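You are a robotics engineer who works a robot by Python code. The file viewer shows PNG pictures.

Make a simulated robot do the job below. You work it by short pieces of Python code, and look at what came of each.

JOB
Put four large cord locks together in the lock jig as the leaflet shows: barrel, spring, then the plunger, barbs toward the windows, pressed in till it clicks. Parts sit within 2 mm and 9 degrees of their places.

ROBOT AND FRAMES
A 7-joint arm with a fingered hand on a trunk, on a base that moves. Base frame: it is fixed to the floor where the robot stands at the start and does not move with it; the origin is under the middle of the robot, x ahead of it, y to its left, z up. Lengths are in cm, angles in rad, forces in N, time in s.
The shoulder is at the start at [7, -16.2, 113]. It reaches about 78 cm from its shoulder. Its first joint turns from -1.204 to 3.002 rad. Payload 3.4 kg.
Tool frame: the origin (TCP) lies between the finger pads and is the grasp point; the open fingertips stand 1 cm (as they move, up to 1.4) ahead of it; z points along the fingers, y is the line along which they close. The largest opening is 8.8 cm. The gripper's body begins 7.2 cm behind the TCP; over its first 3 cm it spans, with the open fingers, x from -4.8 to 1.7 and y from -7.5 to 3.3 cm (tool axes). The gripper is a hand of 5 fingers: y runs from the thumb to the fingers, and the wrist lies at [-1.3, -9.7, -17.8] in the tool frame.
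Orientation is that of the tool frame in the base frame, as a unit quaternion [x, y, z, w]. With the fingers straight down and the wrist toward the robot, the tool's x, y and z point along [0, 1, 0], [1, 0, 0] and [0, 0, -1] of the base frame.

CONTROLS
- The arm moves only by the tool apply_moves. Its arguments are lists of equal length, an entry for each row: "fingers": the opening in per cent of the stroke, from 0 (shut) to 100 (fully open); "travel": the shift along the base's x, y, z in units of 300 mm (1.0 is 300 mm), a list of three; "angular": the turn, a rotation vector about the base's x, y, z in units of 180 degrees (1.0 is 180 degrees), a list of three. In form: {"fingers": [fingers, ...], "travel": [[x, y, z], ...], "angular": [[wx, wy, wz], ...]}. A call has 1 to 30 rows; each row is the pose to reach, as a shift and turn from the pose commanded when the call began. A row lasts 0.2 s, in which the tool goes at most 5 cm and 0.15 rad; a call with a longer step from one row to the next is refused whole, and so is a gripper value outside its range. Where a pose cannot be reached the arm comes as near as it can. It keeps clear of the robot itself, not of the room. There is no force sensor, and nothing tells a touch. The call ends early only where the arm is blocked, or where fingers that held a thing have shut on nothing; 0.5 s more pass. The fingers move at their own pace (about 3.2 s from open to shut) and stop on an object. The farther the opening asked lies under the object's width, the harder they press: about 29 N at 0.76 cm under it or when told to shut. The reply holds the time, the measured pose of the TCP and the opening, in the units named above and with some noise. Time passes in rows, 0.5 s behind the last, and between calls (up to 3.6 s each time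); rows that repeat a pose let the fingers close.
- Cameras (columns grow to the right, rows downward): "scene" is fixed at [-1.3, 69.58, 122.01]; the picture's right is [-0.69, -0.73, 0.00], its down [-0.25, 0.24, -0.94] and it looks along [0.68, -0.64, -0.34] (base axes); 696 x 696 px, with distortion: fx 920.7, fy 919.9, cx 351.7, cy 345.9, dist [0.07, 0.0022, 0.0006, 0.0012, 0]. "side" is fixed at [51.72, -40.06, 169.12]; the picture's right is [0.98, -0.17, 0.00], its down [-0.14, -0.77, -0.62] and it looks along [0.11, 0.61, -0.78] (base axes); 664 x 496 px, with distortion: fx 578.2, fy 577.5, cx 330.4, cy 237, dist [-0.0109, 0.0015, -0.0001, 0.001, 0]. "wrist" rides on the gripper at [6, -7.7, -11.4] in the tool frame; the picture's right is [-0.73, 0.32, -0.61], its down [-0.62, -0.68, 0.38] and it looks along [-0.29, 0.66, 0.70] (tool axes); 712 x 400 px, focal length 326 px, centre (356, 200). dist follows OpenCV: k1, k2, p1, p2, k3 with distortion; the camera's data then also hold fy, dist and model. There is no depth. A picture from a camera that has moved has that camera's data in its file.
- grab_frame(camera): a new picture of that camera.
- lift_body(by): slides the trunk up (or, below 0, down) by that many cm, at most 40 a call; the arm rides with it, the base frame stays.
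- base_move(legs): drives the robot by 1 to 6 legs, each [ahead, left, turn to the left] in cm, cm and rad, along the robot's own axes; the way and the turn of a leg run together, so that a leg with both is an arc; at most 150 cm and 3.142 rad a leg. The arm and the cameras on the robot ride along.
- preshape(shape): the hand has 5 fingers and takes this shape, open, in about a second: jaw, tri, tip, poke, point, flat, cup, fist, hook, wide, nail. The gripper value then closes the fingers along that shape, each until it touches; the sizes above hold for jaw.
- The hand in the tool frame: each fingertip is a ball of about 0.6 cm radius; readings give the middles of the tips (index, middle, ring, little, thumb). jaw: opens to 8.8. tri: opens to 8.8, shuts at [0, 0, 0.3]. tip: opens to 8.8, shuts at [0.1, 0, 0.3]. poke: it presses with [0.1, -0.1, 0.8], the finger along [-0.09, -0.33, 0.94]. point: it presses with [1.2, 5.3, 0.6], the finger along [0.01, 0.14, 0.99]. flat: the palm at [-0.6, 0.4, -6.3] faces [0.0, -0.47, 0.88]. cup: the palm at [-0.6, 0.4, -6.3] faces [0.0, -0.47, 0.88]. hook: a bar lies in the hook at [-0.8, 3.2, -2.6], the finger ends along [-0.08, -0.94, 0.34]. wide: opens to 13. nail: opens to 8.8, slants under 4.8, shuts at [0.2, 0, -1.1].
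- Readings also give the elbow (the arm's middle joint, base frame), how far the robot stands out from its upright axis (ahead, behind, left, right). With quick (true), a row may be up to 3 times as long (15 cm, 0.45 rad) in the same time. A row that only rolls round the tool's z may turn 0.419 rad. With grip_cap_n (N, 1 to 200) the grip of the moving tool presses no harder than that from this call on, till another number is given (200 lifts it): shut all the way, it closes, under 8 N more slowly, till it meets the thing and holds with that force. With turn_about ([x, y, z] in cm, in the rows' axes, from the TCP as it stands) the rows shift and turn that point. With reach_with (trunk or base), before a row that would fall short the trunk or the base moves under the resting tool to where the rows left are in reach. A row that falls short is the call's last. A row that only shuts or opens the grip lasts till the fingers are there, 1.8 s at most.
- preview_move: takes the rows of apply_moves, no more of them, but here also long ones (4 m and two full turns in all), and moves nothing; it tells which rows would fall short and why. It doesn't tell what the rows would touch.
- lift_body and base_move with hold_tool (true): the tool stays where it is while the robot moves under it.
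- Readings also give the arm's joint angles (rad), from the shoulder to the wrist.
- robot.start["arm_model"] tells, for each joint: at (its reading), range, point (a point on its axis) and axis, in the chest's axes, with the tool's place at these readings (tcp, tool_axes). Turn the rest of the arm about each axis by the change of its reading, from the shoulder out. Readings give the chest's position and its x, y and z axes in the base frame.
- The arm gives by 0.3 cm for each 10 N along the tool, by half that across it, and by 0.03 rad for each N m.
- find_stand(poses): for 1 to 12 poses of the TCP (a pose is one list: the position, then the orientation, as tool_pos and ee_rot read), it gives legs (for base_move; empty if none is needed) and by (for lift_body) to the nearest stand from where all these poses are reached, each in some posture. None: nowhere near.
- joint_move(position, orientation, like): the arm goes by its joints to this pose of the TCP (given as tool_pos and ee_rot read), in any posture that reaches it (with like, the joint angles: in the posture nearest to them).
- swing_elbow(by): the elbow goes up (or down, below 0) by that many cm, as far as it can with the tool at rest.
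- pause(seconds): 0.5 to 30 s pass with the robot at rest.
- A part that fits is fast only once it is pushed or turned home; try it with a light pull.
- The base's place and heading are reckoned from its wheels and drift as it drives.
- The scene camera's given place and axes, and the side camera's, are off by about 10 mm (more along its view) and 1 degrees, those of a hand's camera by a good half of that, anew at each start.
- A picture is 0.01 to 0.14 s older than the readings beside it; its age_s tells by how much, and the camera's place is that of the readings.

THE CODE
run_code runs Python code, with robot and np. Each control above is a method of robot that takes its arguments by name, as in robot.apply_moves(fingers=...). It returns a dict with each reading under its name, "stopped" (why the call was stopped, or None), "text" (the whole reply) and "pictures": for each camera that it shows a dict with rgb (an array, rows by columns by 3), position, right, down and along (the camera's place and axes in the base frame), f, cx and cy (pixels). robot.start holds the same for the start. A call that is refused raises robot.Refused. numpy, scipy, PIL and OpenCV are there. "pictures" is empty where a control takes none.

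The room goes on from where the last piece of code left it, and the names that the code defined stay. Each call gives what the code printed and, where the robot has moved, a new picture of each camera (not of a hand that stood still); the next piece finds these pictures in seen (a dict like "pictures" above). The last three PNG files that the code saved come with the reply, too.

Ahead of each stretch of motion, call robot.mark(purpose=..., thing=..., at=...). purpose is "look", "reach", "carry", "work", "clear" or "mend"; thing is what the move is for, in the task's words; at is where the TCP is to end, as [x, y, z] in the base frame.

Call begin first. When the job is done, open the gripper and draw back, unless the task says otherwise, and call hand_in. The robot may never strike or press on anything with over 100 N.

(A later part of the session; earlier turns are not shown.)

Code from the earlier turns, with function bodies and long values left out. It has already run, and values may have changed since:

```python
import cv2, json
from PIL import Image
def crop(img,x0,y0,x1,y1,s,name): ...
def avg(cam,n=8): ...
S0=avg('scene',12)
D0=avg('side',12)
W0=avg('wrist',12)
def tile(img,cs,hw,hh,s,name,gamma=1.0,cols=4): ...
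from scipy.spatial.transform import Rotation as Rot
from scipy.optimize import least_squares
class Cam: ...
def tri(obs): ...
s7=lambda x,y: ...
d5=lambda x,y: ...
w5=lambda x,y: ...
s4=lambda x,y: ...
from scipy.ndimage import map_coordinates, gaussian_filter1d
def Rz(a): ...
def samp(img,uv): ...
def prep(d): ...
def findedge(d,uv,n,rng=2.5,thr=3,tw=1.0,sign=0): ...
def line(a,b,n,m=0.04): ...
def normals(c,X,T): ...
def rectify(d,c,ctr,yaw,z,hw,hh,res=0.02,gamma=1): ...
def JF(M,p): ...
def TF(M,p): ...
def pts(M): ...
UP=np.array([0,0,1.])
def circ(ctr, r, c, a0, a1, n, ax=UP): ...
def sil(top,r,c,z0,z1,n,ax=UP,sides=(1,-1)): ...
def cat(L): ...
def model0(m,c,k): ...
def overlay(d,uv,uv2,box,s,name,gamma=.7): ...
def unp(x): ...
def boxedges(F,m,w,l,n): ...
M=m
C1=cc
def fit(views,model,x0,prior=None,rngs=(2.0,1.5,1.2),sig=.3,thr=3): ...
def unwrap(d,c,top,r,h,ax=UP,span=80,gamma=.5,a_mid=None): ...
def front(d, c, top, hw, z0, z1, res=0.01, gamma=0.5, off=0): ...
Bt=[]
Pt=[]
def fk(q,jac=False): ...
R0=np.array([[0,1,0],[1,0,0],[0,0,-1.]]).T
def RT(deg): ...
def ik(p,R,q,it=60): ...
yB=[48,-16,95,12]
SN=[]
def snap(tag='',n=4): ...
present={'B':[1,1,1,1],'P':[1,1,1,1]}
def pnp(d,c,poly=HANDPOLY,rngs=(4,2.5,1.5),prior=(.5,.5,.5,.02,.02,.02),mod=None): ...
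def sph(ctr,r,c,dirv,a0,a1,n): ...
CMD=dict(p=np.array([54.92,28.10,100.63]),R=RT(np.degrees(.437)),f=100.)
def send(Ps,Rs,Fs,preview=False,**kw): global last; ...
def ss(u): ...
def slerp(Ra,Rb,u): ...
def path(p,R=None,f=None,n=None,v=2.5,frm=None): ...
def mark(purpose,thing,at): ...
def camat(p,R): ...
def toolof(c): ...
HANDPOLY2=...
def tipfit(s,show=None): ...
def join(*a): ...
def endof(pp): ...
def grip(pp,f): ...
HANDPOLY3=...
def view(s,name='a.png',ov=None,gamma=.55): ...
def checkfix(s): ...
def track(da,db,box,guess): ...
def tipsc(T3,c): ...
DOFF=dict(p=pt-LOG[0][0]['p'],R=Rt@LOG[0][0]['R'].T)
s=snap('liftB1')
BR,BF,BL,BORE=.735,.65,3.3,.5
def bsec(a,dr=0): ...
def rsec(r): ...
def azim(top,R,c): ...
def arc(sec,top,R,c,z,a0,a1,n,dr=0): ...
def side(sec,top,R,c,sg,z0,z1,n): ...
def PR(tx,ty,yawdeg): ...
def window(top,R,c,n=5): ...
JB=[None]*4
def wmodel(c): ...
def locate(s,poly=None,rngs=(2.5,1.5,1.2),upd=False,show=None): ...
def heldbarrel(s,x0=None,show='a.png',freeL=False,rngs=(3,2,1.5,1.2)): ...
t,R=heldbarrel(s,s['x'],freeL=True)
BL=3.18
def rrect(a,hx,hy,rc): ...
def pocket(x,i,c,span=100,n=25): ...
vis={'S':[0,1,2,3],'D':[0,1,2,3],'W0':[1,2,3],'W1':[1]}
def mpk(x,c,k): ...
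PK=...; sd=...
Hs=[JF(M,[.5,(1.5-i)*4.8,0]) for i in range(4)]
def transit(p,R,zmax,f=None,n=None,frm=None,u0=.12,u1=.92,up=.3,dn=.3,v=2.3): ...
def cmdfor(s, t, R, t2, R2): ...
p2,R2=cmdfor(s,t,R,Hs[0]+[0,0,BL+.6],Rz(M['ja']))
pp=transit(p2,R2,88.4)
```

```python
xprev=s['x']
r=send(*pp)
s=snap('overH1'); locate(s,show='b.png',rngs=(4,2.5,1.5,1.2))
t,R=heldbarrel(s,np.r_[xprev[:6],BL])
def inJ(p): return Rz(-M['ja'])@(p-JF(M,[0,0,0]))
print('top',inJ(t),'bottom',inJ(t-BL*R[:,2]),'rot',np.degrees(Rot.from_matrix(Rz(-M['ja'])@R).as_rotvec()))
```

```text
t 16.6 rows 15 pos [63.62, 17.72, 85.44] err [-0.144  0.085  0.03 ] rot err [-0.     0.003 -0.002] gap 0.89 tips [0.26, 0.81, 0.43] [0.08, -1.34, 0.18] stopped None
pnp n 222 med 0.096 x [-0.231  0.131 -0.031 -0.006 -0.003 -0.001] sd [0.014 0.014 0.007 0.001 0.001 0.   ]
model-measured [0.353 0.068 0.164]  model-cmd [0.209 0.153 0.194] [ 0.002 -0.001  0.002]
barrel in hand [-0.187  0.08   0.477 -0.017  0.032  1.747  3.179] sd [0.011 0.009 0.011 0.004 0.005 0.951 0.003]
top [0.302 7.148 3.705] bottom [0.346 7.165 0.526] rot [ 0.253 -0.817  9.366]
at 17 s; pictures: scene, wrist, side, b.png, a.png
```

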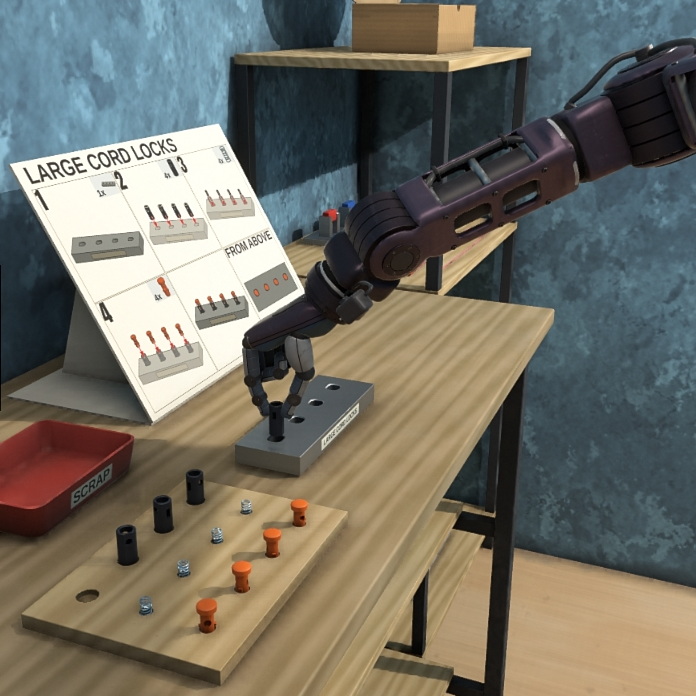

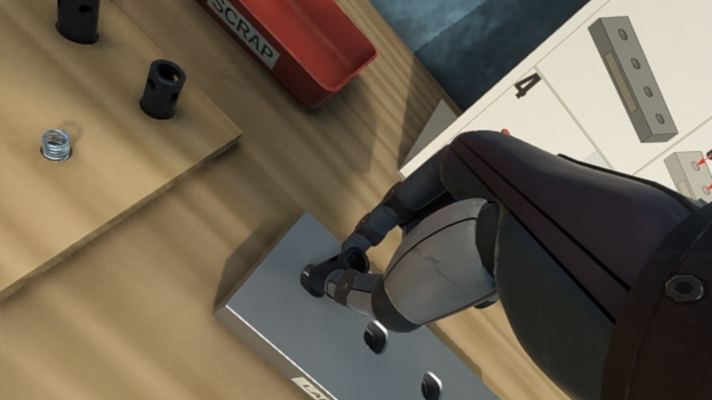

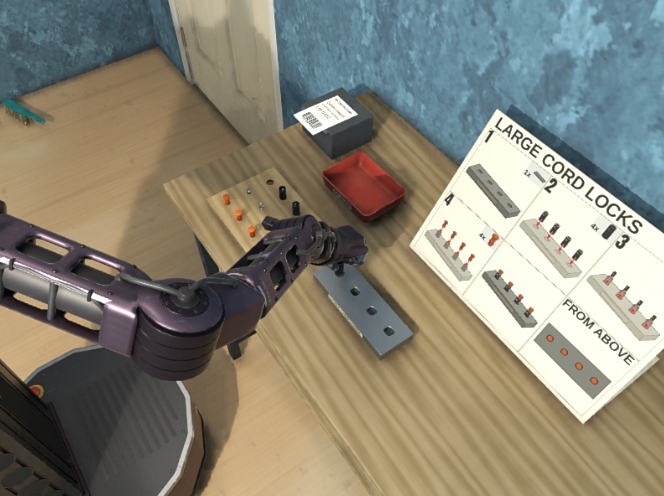

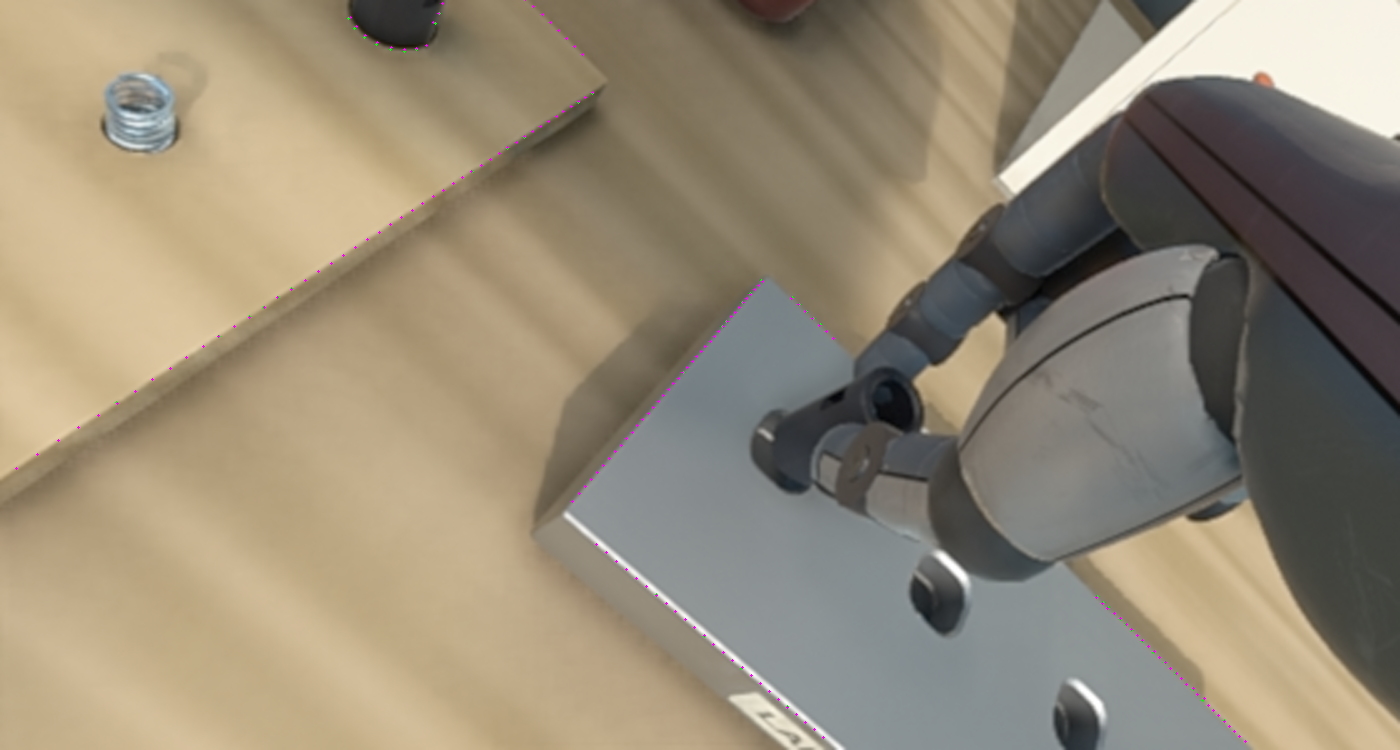

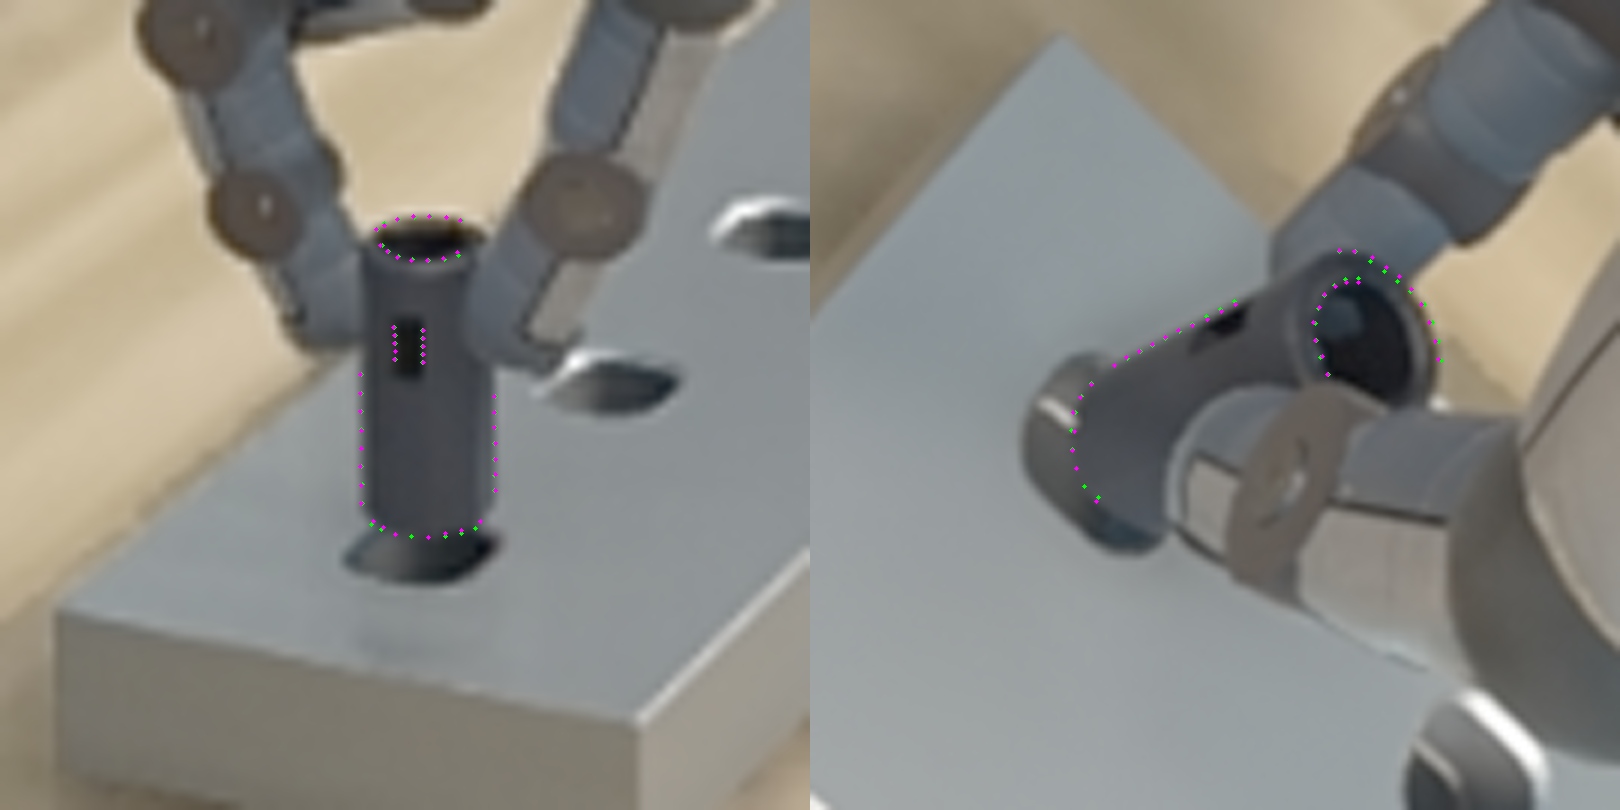

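```python
def grid(a,res,hw,hh):
    a=a.copy()
    for v in np.arange(-1,1.01,.5):
        cv2.line(a,(int((hw+v)/res),0),(int((hw+v)/res),25),(0,255,0),1); cv2.line(a,(0,int((hh+v)/res)),(25,int((hh+v)/res)),(0,255,0),1)
    cv2.circle(a,(int(hw/res),int(hh/res)),2,(0,255,0),-1); return a
Image.fromarray(np.vstack([np.hstack([grid(rectify(d,c,Hs[i],M['ja'],M['jz'],1.3,1.3,.005,.6),.005,1.3,1.3) for i in range(3)]) for d,c in((s['W'],s['c']),(S0,C1['S']))])).save('a.png')
tile(s['W']['f32'],[(376,337),(431,386),(56,146),(162,88)],32,32,7,'b.png',.6,2)
```

```text
at 17 s; pictures: a.png, b.png
```

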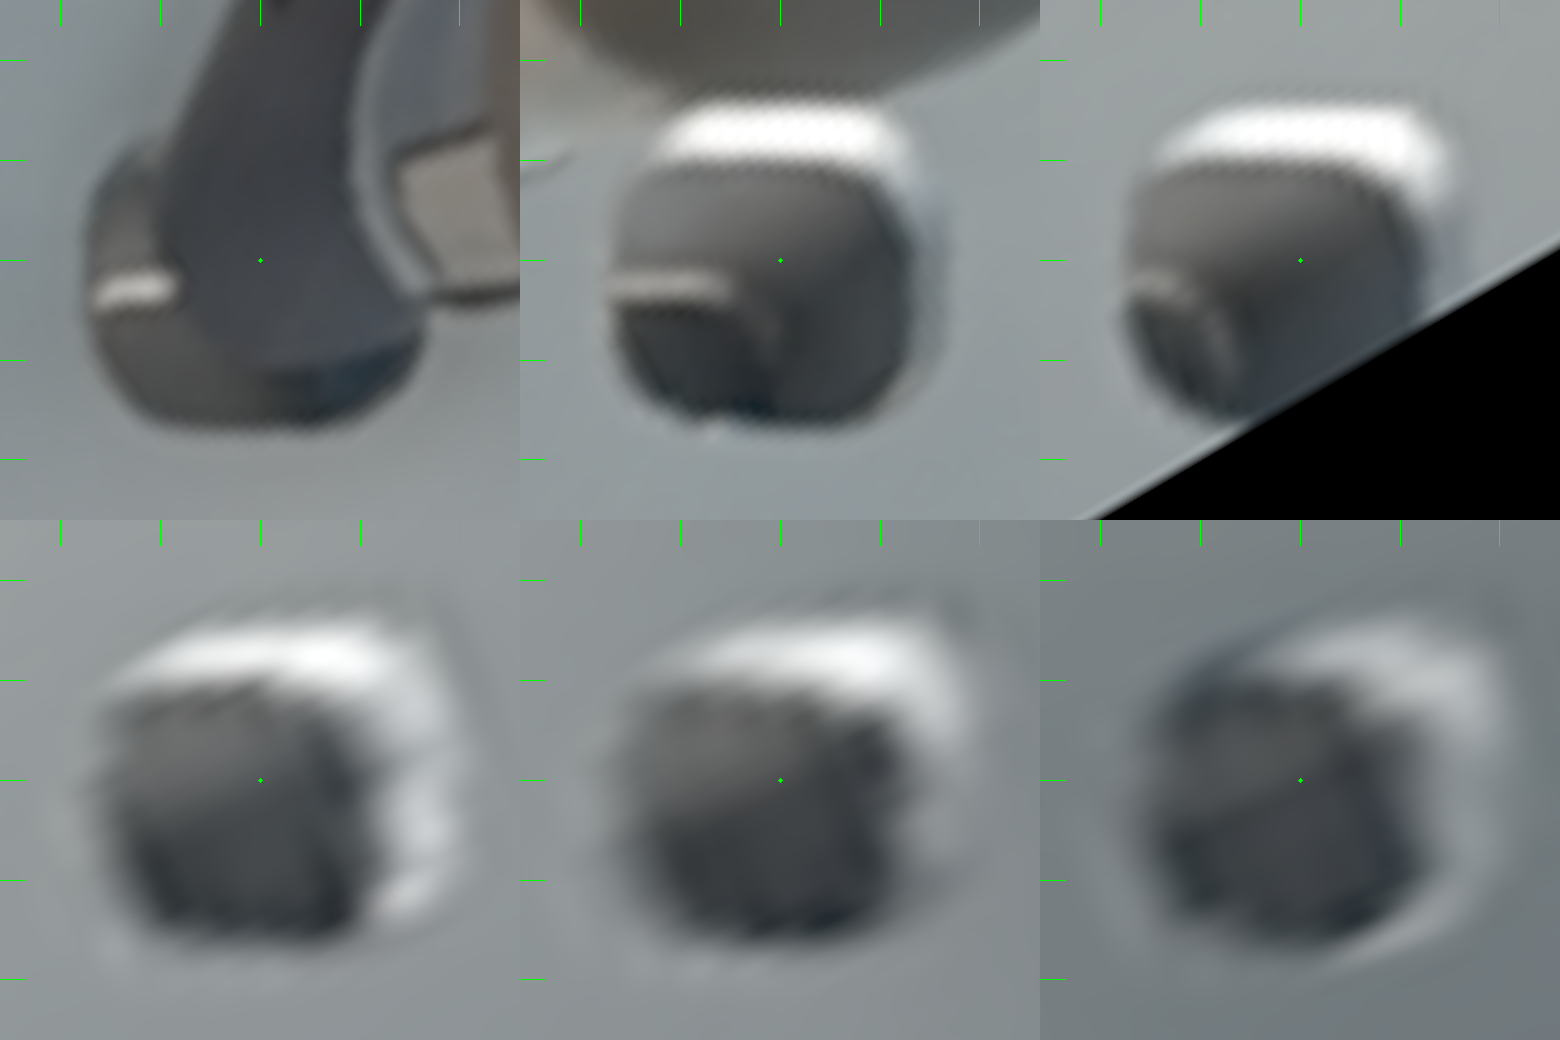

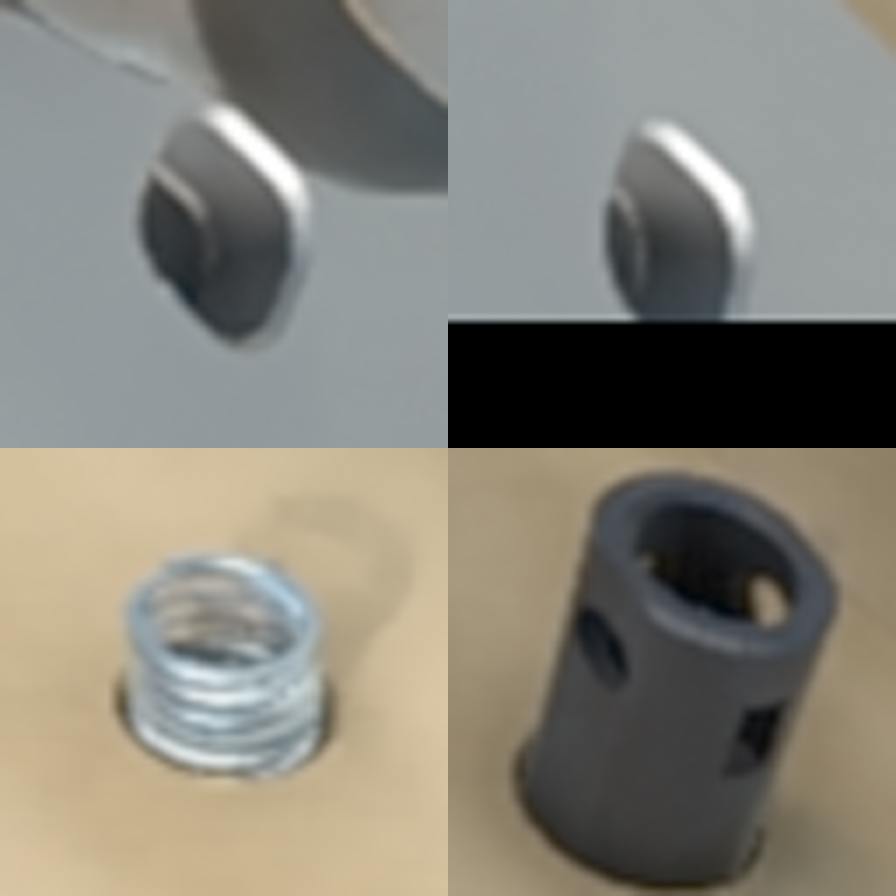

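```python
cj=inJ(s['c'].p); print(cj,'depth',cj[2]*((1.1-cj[0])/(.3-cj[0])-1))
Hs=[JF(M,[.49,(1.5-i)*4.8,0]) for i in range(4)]
DOFF.update(p=s['pt']-s['cmd']['p'],R=s['Rt']@s['cmd']['R'].T)
p2,R2=cmdfor(s,t,R,Hs[0]+[0,0,BL+.12],Rz(M['ja']+np.radians(1)))
r=send(*path(p2,R2,n=3))
def look_b(tag,x0=None,**k):
    global s,t,R
    x0=np.r_[s['x'][:6],BL] if x0 is None else x0
    s=snap(tag); locate(s,upd=True,rngs=(4,2.5,1.5,1.2),**k); t,R=heldbarrel(s,x0)
    print('top',inJ(t),'bottom',inJ(t-BL*R[:,2]),'rot',np.degrees(Rot.from_matrix(Rz(-M['ja'])@R).as_rotvec()))
look_b('mouthH1')
```

```text
[-8.757 11.797 14.69 ] depth 1.2976051176929848
t 17.6 rows 3 pos [63.9, 17.62, 85.11] err [-0.013 -0.105  0.108] rot err [-0.001 -0.003 -0.   ] gap 0.89 tips [0.26, 0.81, 0.43] [0.08, -1.34, 0.18] stopped None
pnp n 217 med 0.10200000000000001 x [-0.032  0.07  -0.035 -0.005 -0.007 -0.   ] sd [0.014 0.014 0.005 0.001 0.001 0.   ]
model-measured [0.246 0.222 0.143]  model-cmd [0.234 0.117 0.251] [ 0.003 -0.01   0.002]
barrel in hand [-0.178  0.068  0.458 -0.013  0.029  0.953  3.18 ] sd [0.012 0.01  0.014 0.003 0.005 1.081 0.003]
top [0.503 7.146 3.335] bottom [0.535 7.149 0.155] rot [ 0.056 -0.583  0.197]
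at 18 s; pictures: scene, wrist, side, a.png
```

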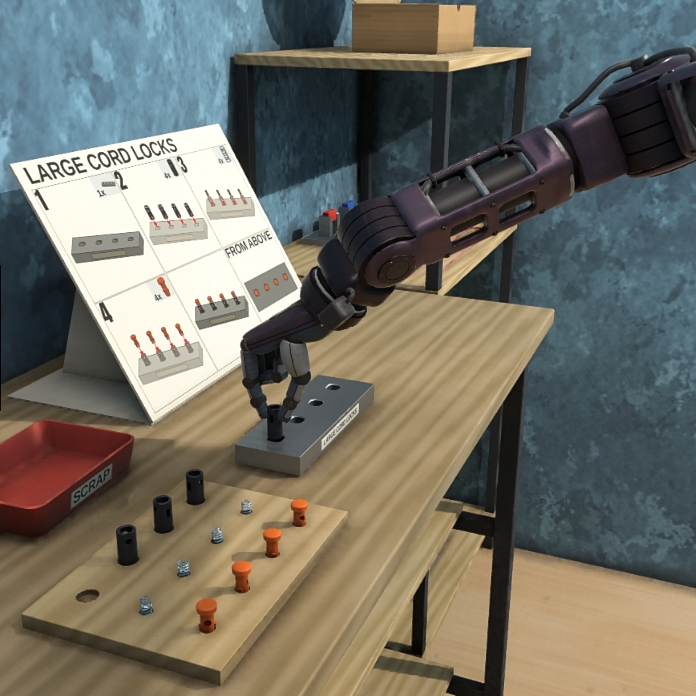

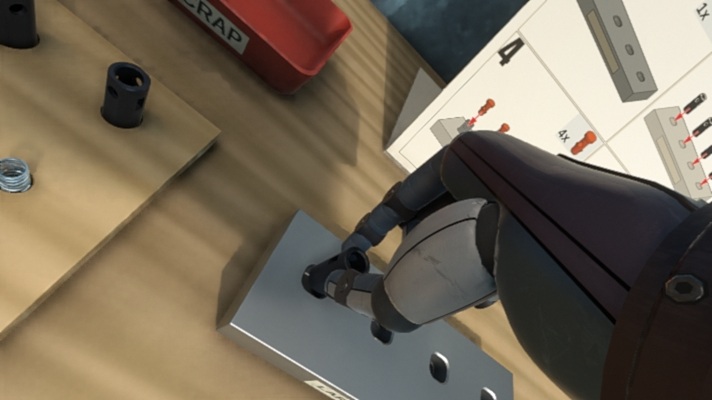

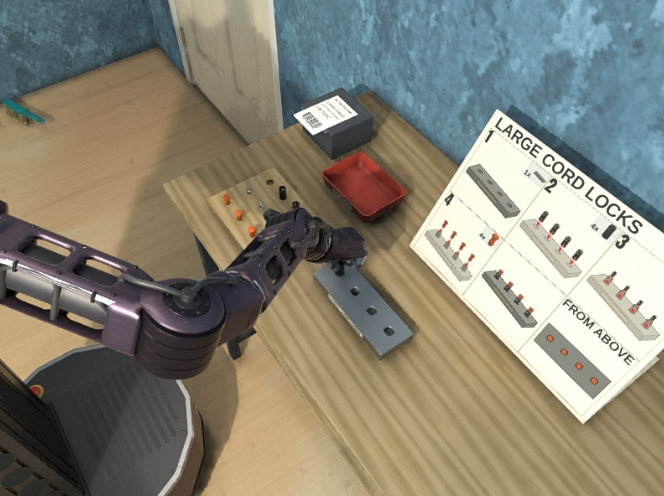

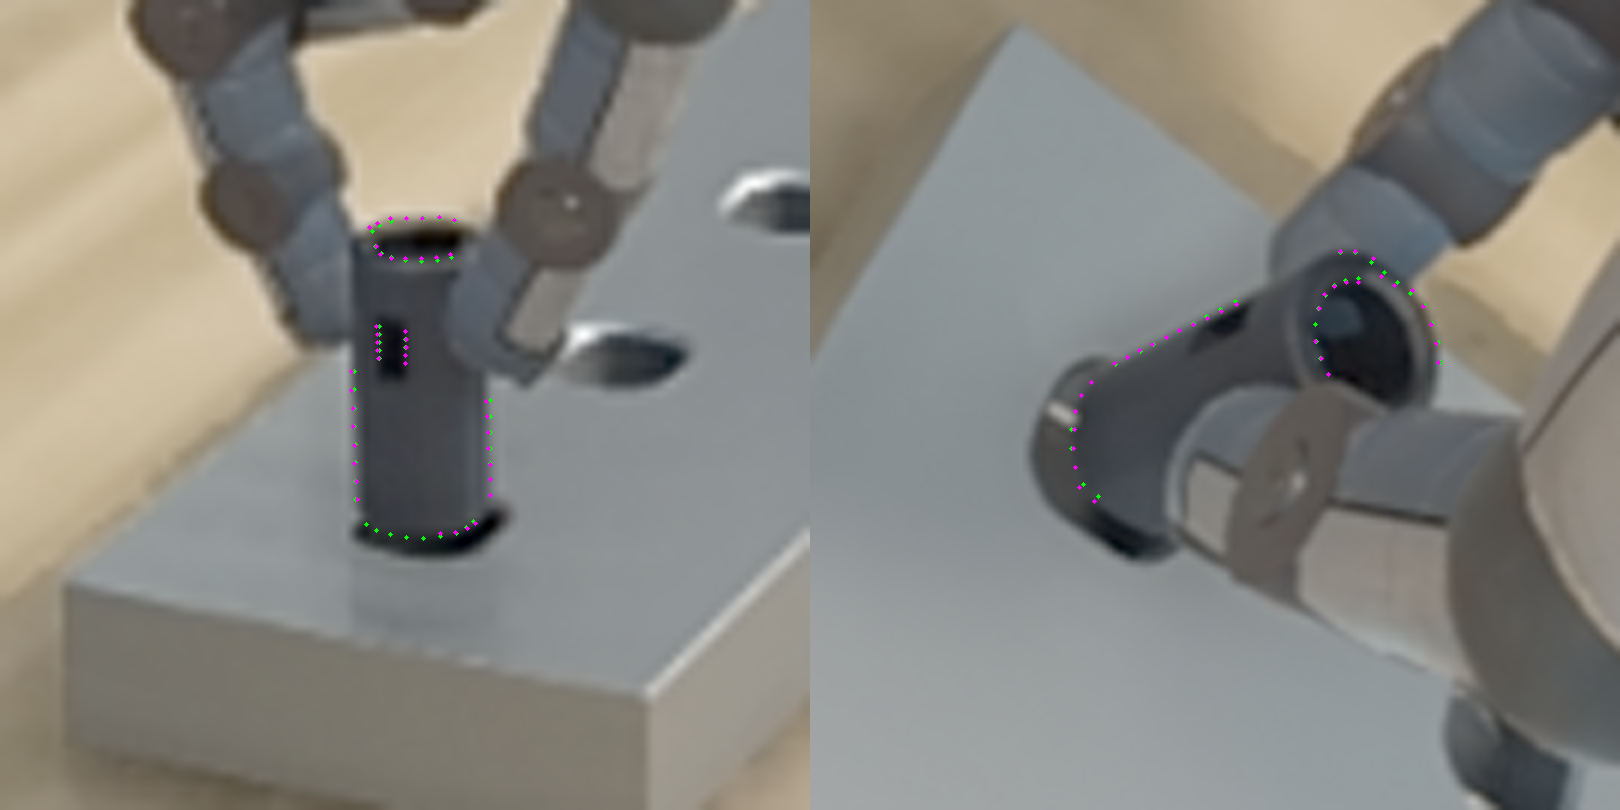

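```python
RJ=Rz(M['ja'])
pp=path(CMD['p']+RJ@[-.035,.05,-.12],n=1); pp=join(pp,path(pp[0][-1]+[0,0,-1.35],n=5,frm=endof(pp)))
mark('carry','first barrel',pp[0][-1])
r=send(*pp)
def seated(s,i,h0=1.9,show='a.png',held=True):
    def pose(x): return JF(M,x[:3]),RJ@PR(*x[3:6])
    def mb(x,c,k):
        t,R=pose(x)
        if k=='S':
            if held: return cat([side(bsec,t,R,c,-1,1.4,h0-.1,4),arc(bsec,t,R,c,.02,150,235,7,.015),window(t,R,c),arc(rsec(BORE),t,R,c,0,-80,40,7)])
            return cat([side(bsec,t,R,c,-1,.2,h0-.2,9),side(bsec,t,R,c,1,.2,h0-.2,9),arc(bsec,t,R,c,.02,120,240,9,.015),window(t,R,c),arc(rsec(BORE),t,R,c,0,-80,80,9)])
        return cat([side(bsec,t,R,c,-1,1.,h0-.1,5),arc(bsec,t,R,c,.02,150,260,10,.015),arc(rsec(BORE),t,R,c,0,-110,10 if held else 110,9)])
    V=[(s['S'],C1['S'],'S'),(s['W'],s['c'],'W')]
    x,sd,E=fit(V,mb,np.r_[inJ(Hs[i])+[0,0,h0],0,0,0],[.1,.1,.4,.03,.03,8],rngs=(3,2,1.2),thr=2); print('seated',x,sd)
    if show: view(s,show,[(c.proj(mb(x,c,k)[0]),e[0][e[2]]) for (d,c,k),e in zip(V,E)])
    return x
s=snap('inH1'); locate(s,upd=True); x=seated(s,0)
```

```text
t 19.0 rows 6 pos [63.74, 17.7, 83.65] err [-0.12  -0.056  0.118] rot err [-0.001 -0.003 -0.   ] gap 0.88 tips [0.17, 0.8, 0.33] [0.19, -1.35, 0.2] stopped None
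pnp n 209 med 0.099 x [ 0.032 -0.085 -0.099  0.003 -0.001 -0.001] sd [0.012 0.012 0.005 0.001 0.001 0.   ]
model-measured [0.312 0.18  0.247]  model-cmd [0.192 0.124 0.365] [ 0.002 -0.009 -0.001]
seated [  0.43    7.27    2.046  -0.041  -0.014 -30.79 ] [0.013 0.01  0.015 0.008 0.01  1.651]
at 19 s; pictures: scene, wrist, side, a.png
```

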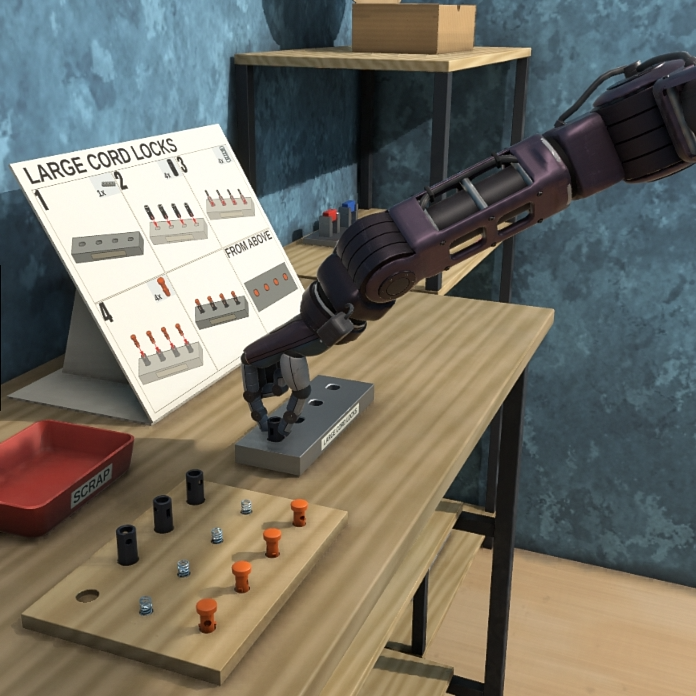

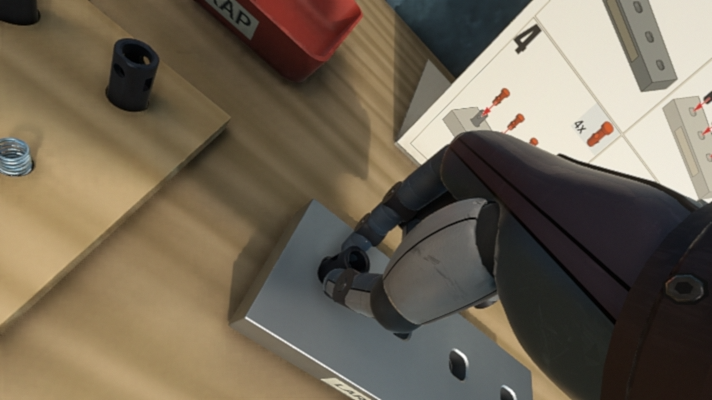

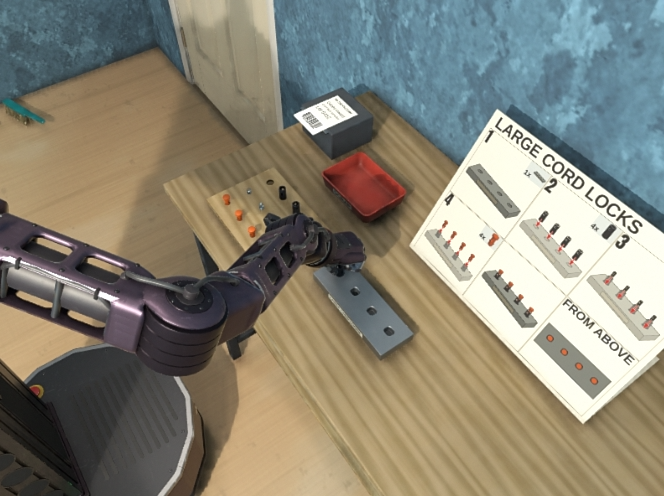

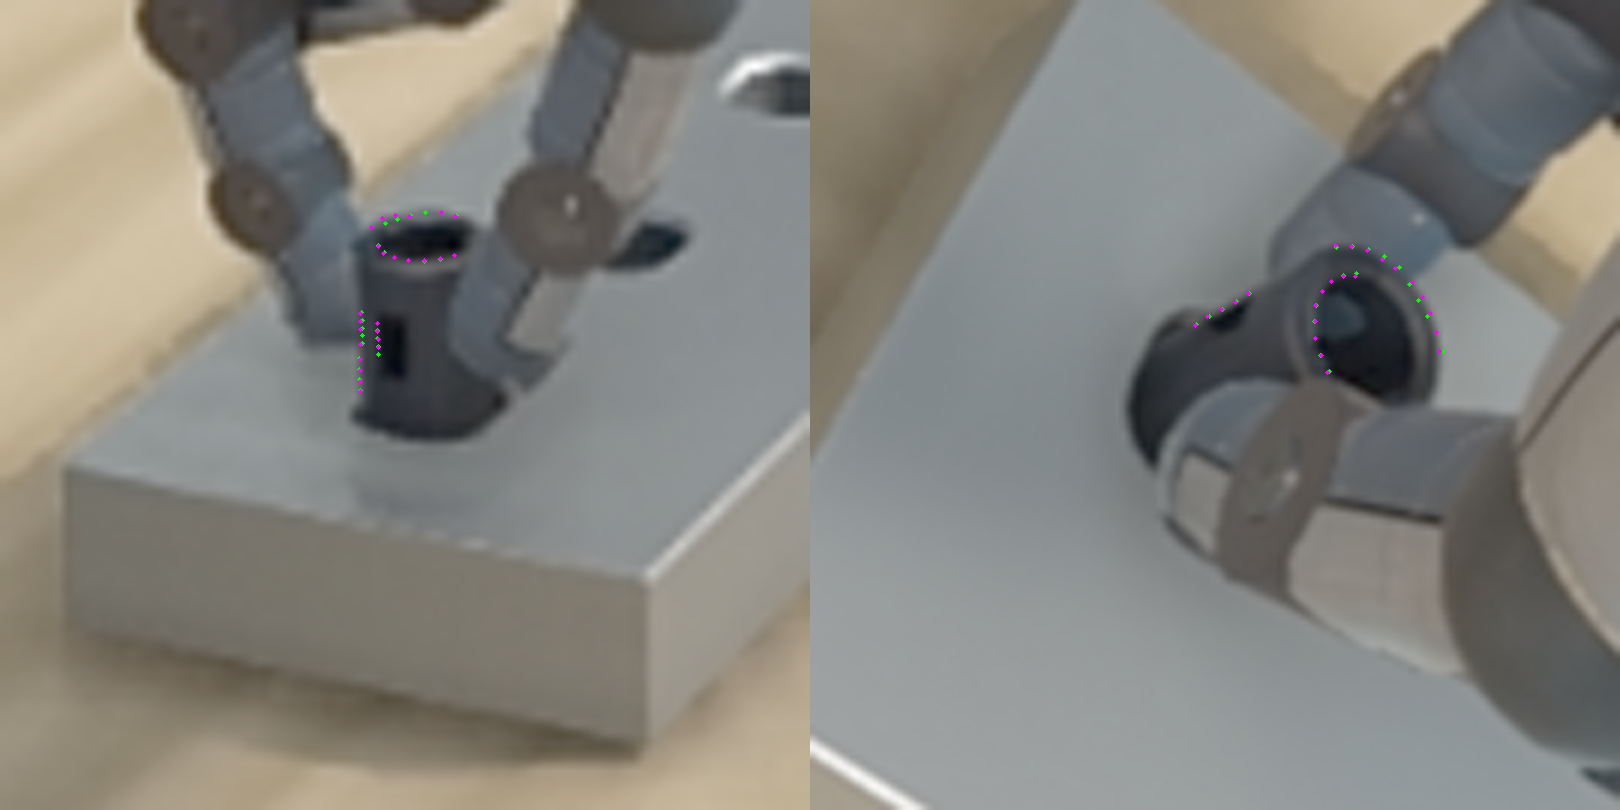

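```python
def findedge(d,uv,n,rng=2.5,thr=3,tw=1.0,pol=None):
    img=prep(d); ts=np.arange(-rng-1,rng+1.001,0.1); t=np.c_[-n[:,1],n[:,0]]; pr=0
    for o in (-tw,0,tw): pr=pr+samp(img,uv[:,None,:]+o*t[:,None,:]+ts[None,:,None]*n[:,None,:])/3
    gr=gaussian_filter1d(pr,4,axis=1,order=1)*10; g=np.linalg.norm(gr,axis=2)
    if pol is not None: g=np.where(pol[:,None],gr[...,0],g)
    g=g[:,10:-10]; ts=ts[10:-10]; k=g.argmax(1); i=np.arange(len(k)); ok=(k>0)&(k<len(ts)-1)&(g.max(1)>thr)
    k=np.clip(k,1,len(ts)-2); a,b,c=g[i,k-1],g[i,k],g[i,k+1]; off=ts[k]+0.1*np.clip(.5*(a-c)/(a-2*b+c-1e-9),-1,1)
    H,W=img.shape[:2]; ok&=(uv[:,0]>3)&(uv[:,0]<W-3)&(uv[:,1]>3)&(uv[:,1]<H-3)
    return uv+off[:,None]*n,ok
def fit(views,model,x0,prior=None,rngs=(2.0,1.5,1.2),sig=.3,thr=3):
    x=np.array(x0,float)
    for rg in rngs:
        E=[]
        for d,c,k in views:
            X,T=model(x,c,k); uv,nn=normals(c,X,T); e,ok=findedge(d,uv,nn,rg*(1.6 if k=='W' and rg>1.6 else 1),thr,tw=.6,pol=np.linalg.norm(T,axis=1)>1.5); E.append((e,nn,ok))
        def rs(x):
            r=[]
            for (d,c,k),(e,nn,ok) in zip(views,E): r+=list((((c.proj(model(x,c,k)[0])-e)*nn).sum(1))[ok]/sig)
            if prior is not None: r+=list((x-np.array(x0))/np.array(prior))
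            return np.array(r)
        o=least_squares(rs,x,loss='soft_l1',x_scale='jac'); x=o.x
    return x,np.sqrt(np.diag(np.linalg.pinv(o.jac.T@o.jac))),E
def window(top,R,c,n=5):
    v=R.T@(c.p-top); sg=np.sign(v[1])
    return cat([(top+(np.array([sx*.155,sg*.718,0])-np.linspace(.72,1.1,n)[:,None]*UP)@R.T,np.tile(2*sx*sg*R[:,2],(n,1))) for sx in(1,-1)])
x=seated(s,0,2.0,None)
OFFJ=np.array([.22,.125,.24]); OFFT=np.array([.33,.12,.31])
def overpart(top,yaw,gc,h):  # gc: wanted part place in tool x,y ; h: TCP over the part's top
    return top-OFFT-RT(yaw)@[gc[0],gc[1],0]+[0,0,h]
rel=([CMD['p']],[CMD['R']],[34])
pp=transit(overpart(Bt[1],yB[1],(.05,-.1),1.3),RT(yB[1]),87.3,f=34,u0=.15,up=.25)
pp=join(rel,pp); print(send(*pp,preview=True)['text'],len(pp[0]))
```

```text
seated [ 0.436  7.269  2.035 -0.029  0.    -3.532] [0.014 0.011 0.015 0.008 0.01  1.26 ]
every row is in reach
fingertips at the last pose, as now bent (base frame): [[56.7, 38.5, 84.8], [55.5, 37.9, 90.0], [54.9, 36.6, 90.6], [54.7, 35.7, 91.0], [54.7, 39.1, 84.9]] 14
at 19 s; pictures: scene, wrist, side
```

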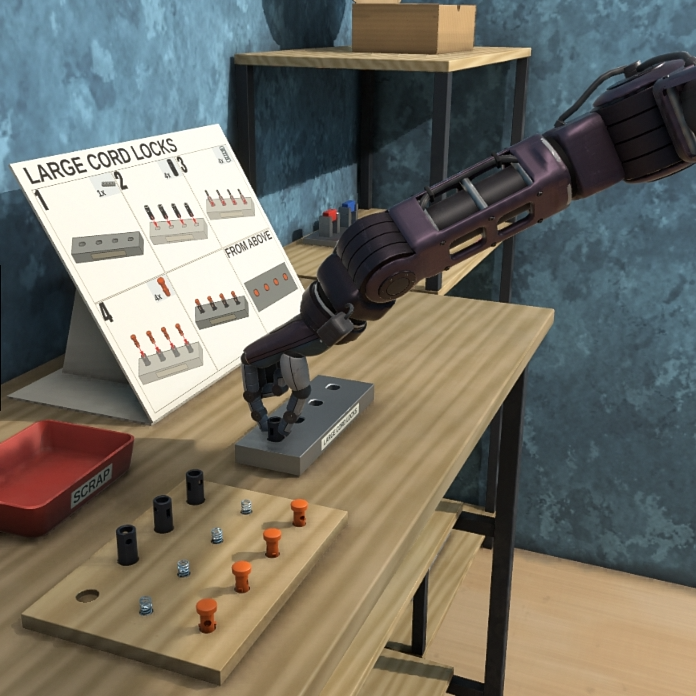

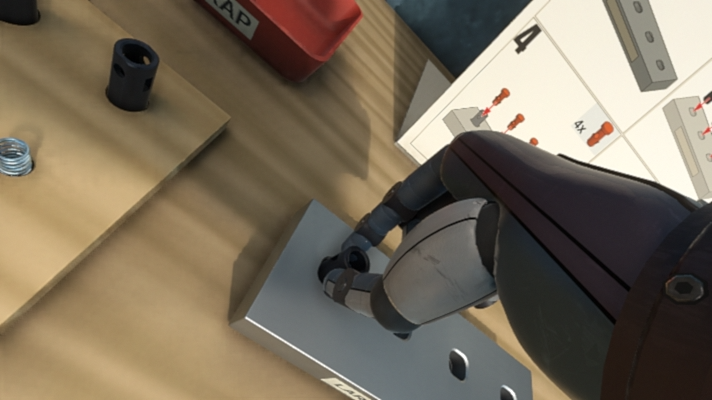

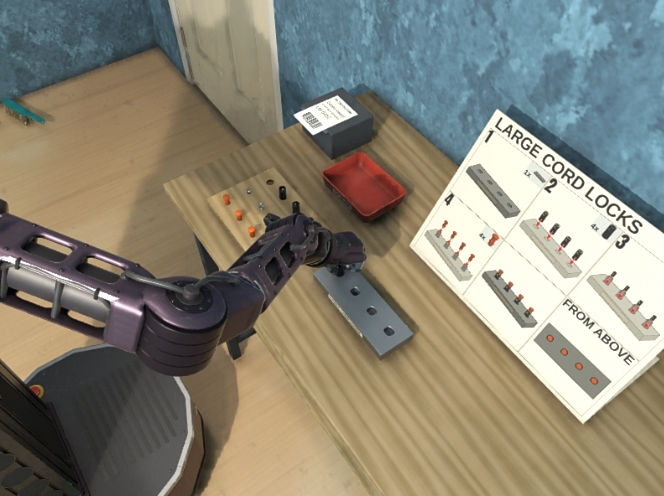

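```python
def release(thing,f=34,h=2.2):
    pp=join(([CMD['p']],[CMD['R']],[f]),path(CMD['p']+[0,0,h],f=f,n=3)); mark('clear',thing,pp[0][-1]); return send(*pp)
release('first barrel')
s=snap('relH1'); locate(s,HANDPOLY2,upd=True); x=seated(s,0,2.0,'c.png',held=False)
assert abs(x[2]-2.0)<.25
JB[0]=JF(M,x[:3])
pp=transit(overpart(Bt[1],yB[1],(.05,-.1),1.3),RT(yB[1]),87.0,f=34,u0=0,up=.25)
mark('reach','second barrel',overpart(Bt[1],yB[1],(.05,-.1),-.3)); r=send(*pp); print(r['joint angles'])
DOFF.update(p=OFFT,R=np.eye(3))
s=snap('overB2'); locate(s,HANDPOLY2,rngs=(4,2.5,1.5,1.2),upd=True,show='b.png'); tipfit(s,'a.png'); print('top in tool',s['Rt'].T@(Bt[1]-s['pt']))
```

```text
t 20.9 rows 4 pos [63.8, 17.86, 85.71] err [-0.06   0.104 -0.022] rot err [-0.001 -0.003 -0.   ] gap 3.08 tips [0.01, 2.15, 0.39] [0.02, -2.19, 0.2] stopped None
pnp n 240 med 0.11399999999999999 x [-0.16   0.069  0.061 -0.001 -0.001  0.   ] sd [0.014 0.015 0.006 0.001 0.001 0.   ]
model-measured [0.202 0.058 0.238]  model-cmd [0.142 0.163 0.216] [ 0.002 -0.011 -0.001]
seated [ 0.398  7.245  2.028 -0.004 -0.01   1.463] [0.011 0.013 0.014 0.012 0.01  0.939]
t 23.4 rows 11 pos [55.86, 38.71, 85.05] err [-0.126  0.17  -0.017] rot err [0.002 0.007 0.003] gap 3.08 tips [0.01, 2.15, 0.39] [0.02, -2.19, 0.2] stopped None
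[1.384, 0.211, -1.934, 1.281, 0.871, -1.372, 2.035]
pnp n 125 med 0.084 x [-0.014 -0.079 -0.052  0.002  0.004  0.002] sd [0.034 0.04  0.014 0.002 0.002 0.001]
model-measured [0.458 0.053 0.345]  model-cmd [0.332 0.223 0.327] [0.002 0.004 0.002]
tips [-0.005 -0.096 -0.046 -0.053  0.077  0.135  0.532  0.703] sd [0.015 0.028 0.026 0.022 0.034 0.044 0.011 0.023]
top in tool [-0.05  -0.068  1.318]
at 23 s; pictures: scene, wrist, side, c.png, b.png, a.png
```

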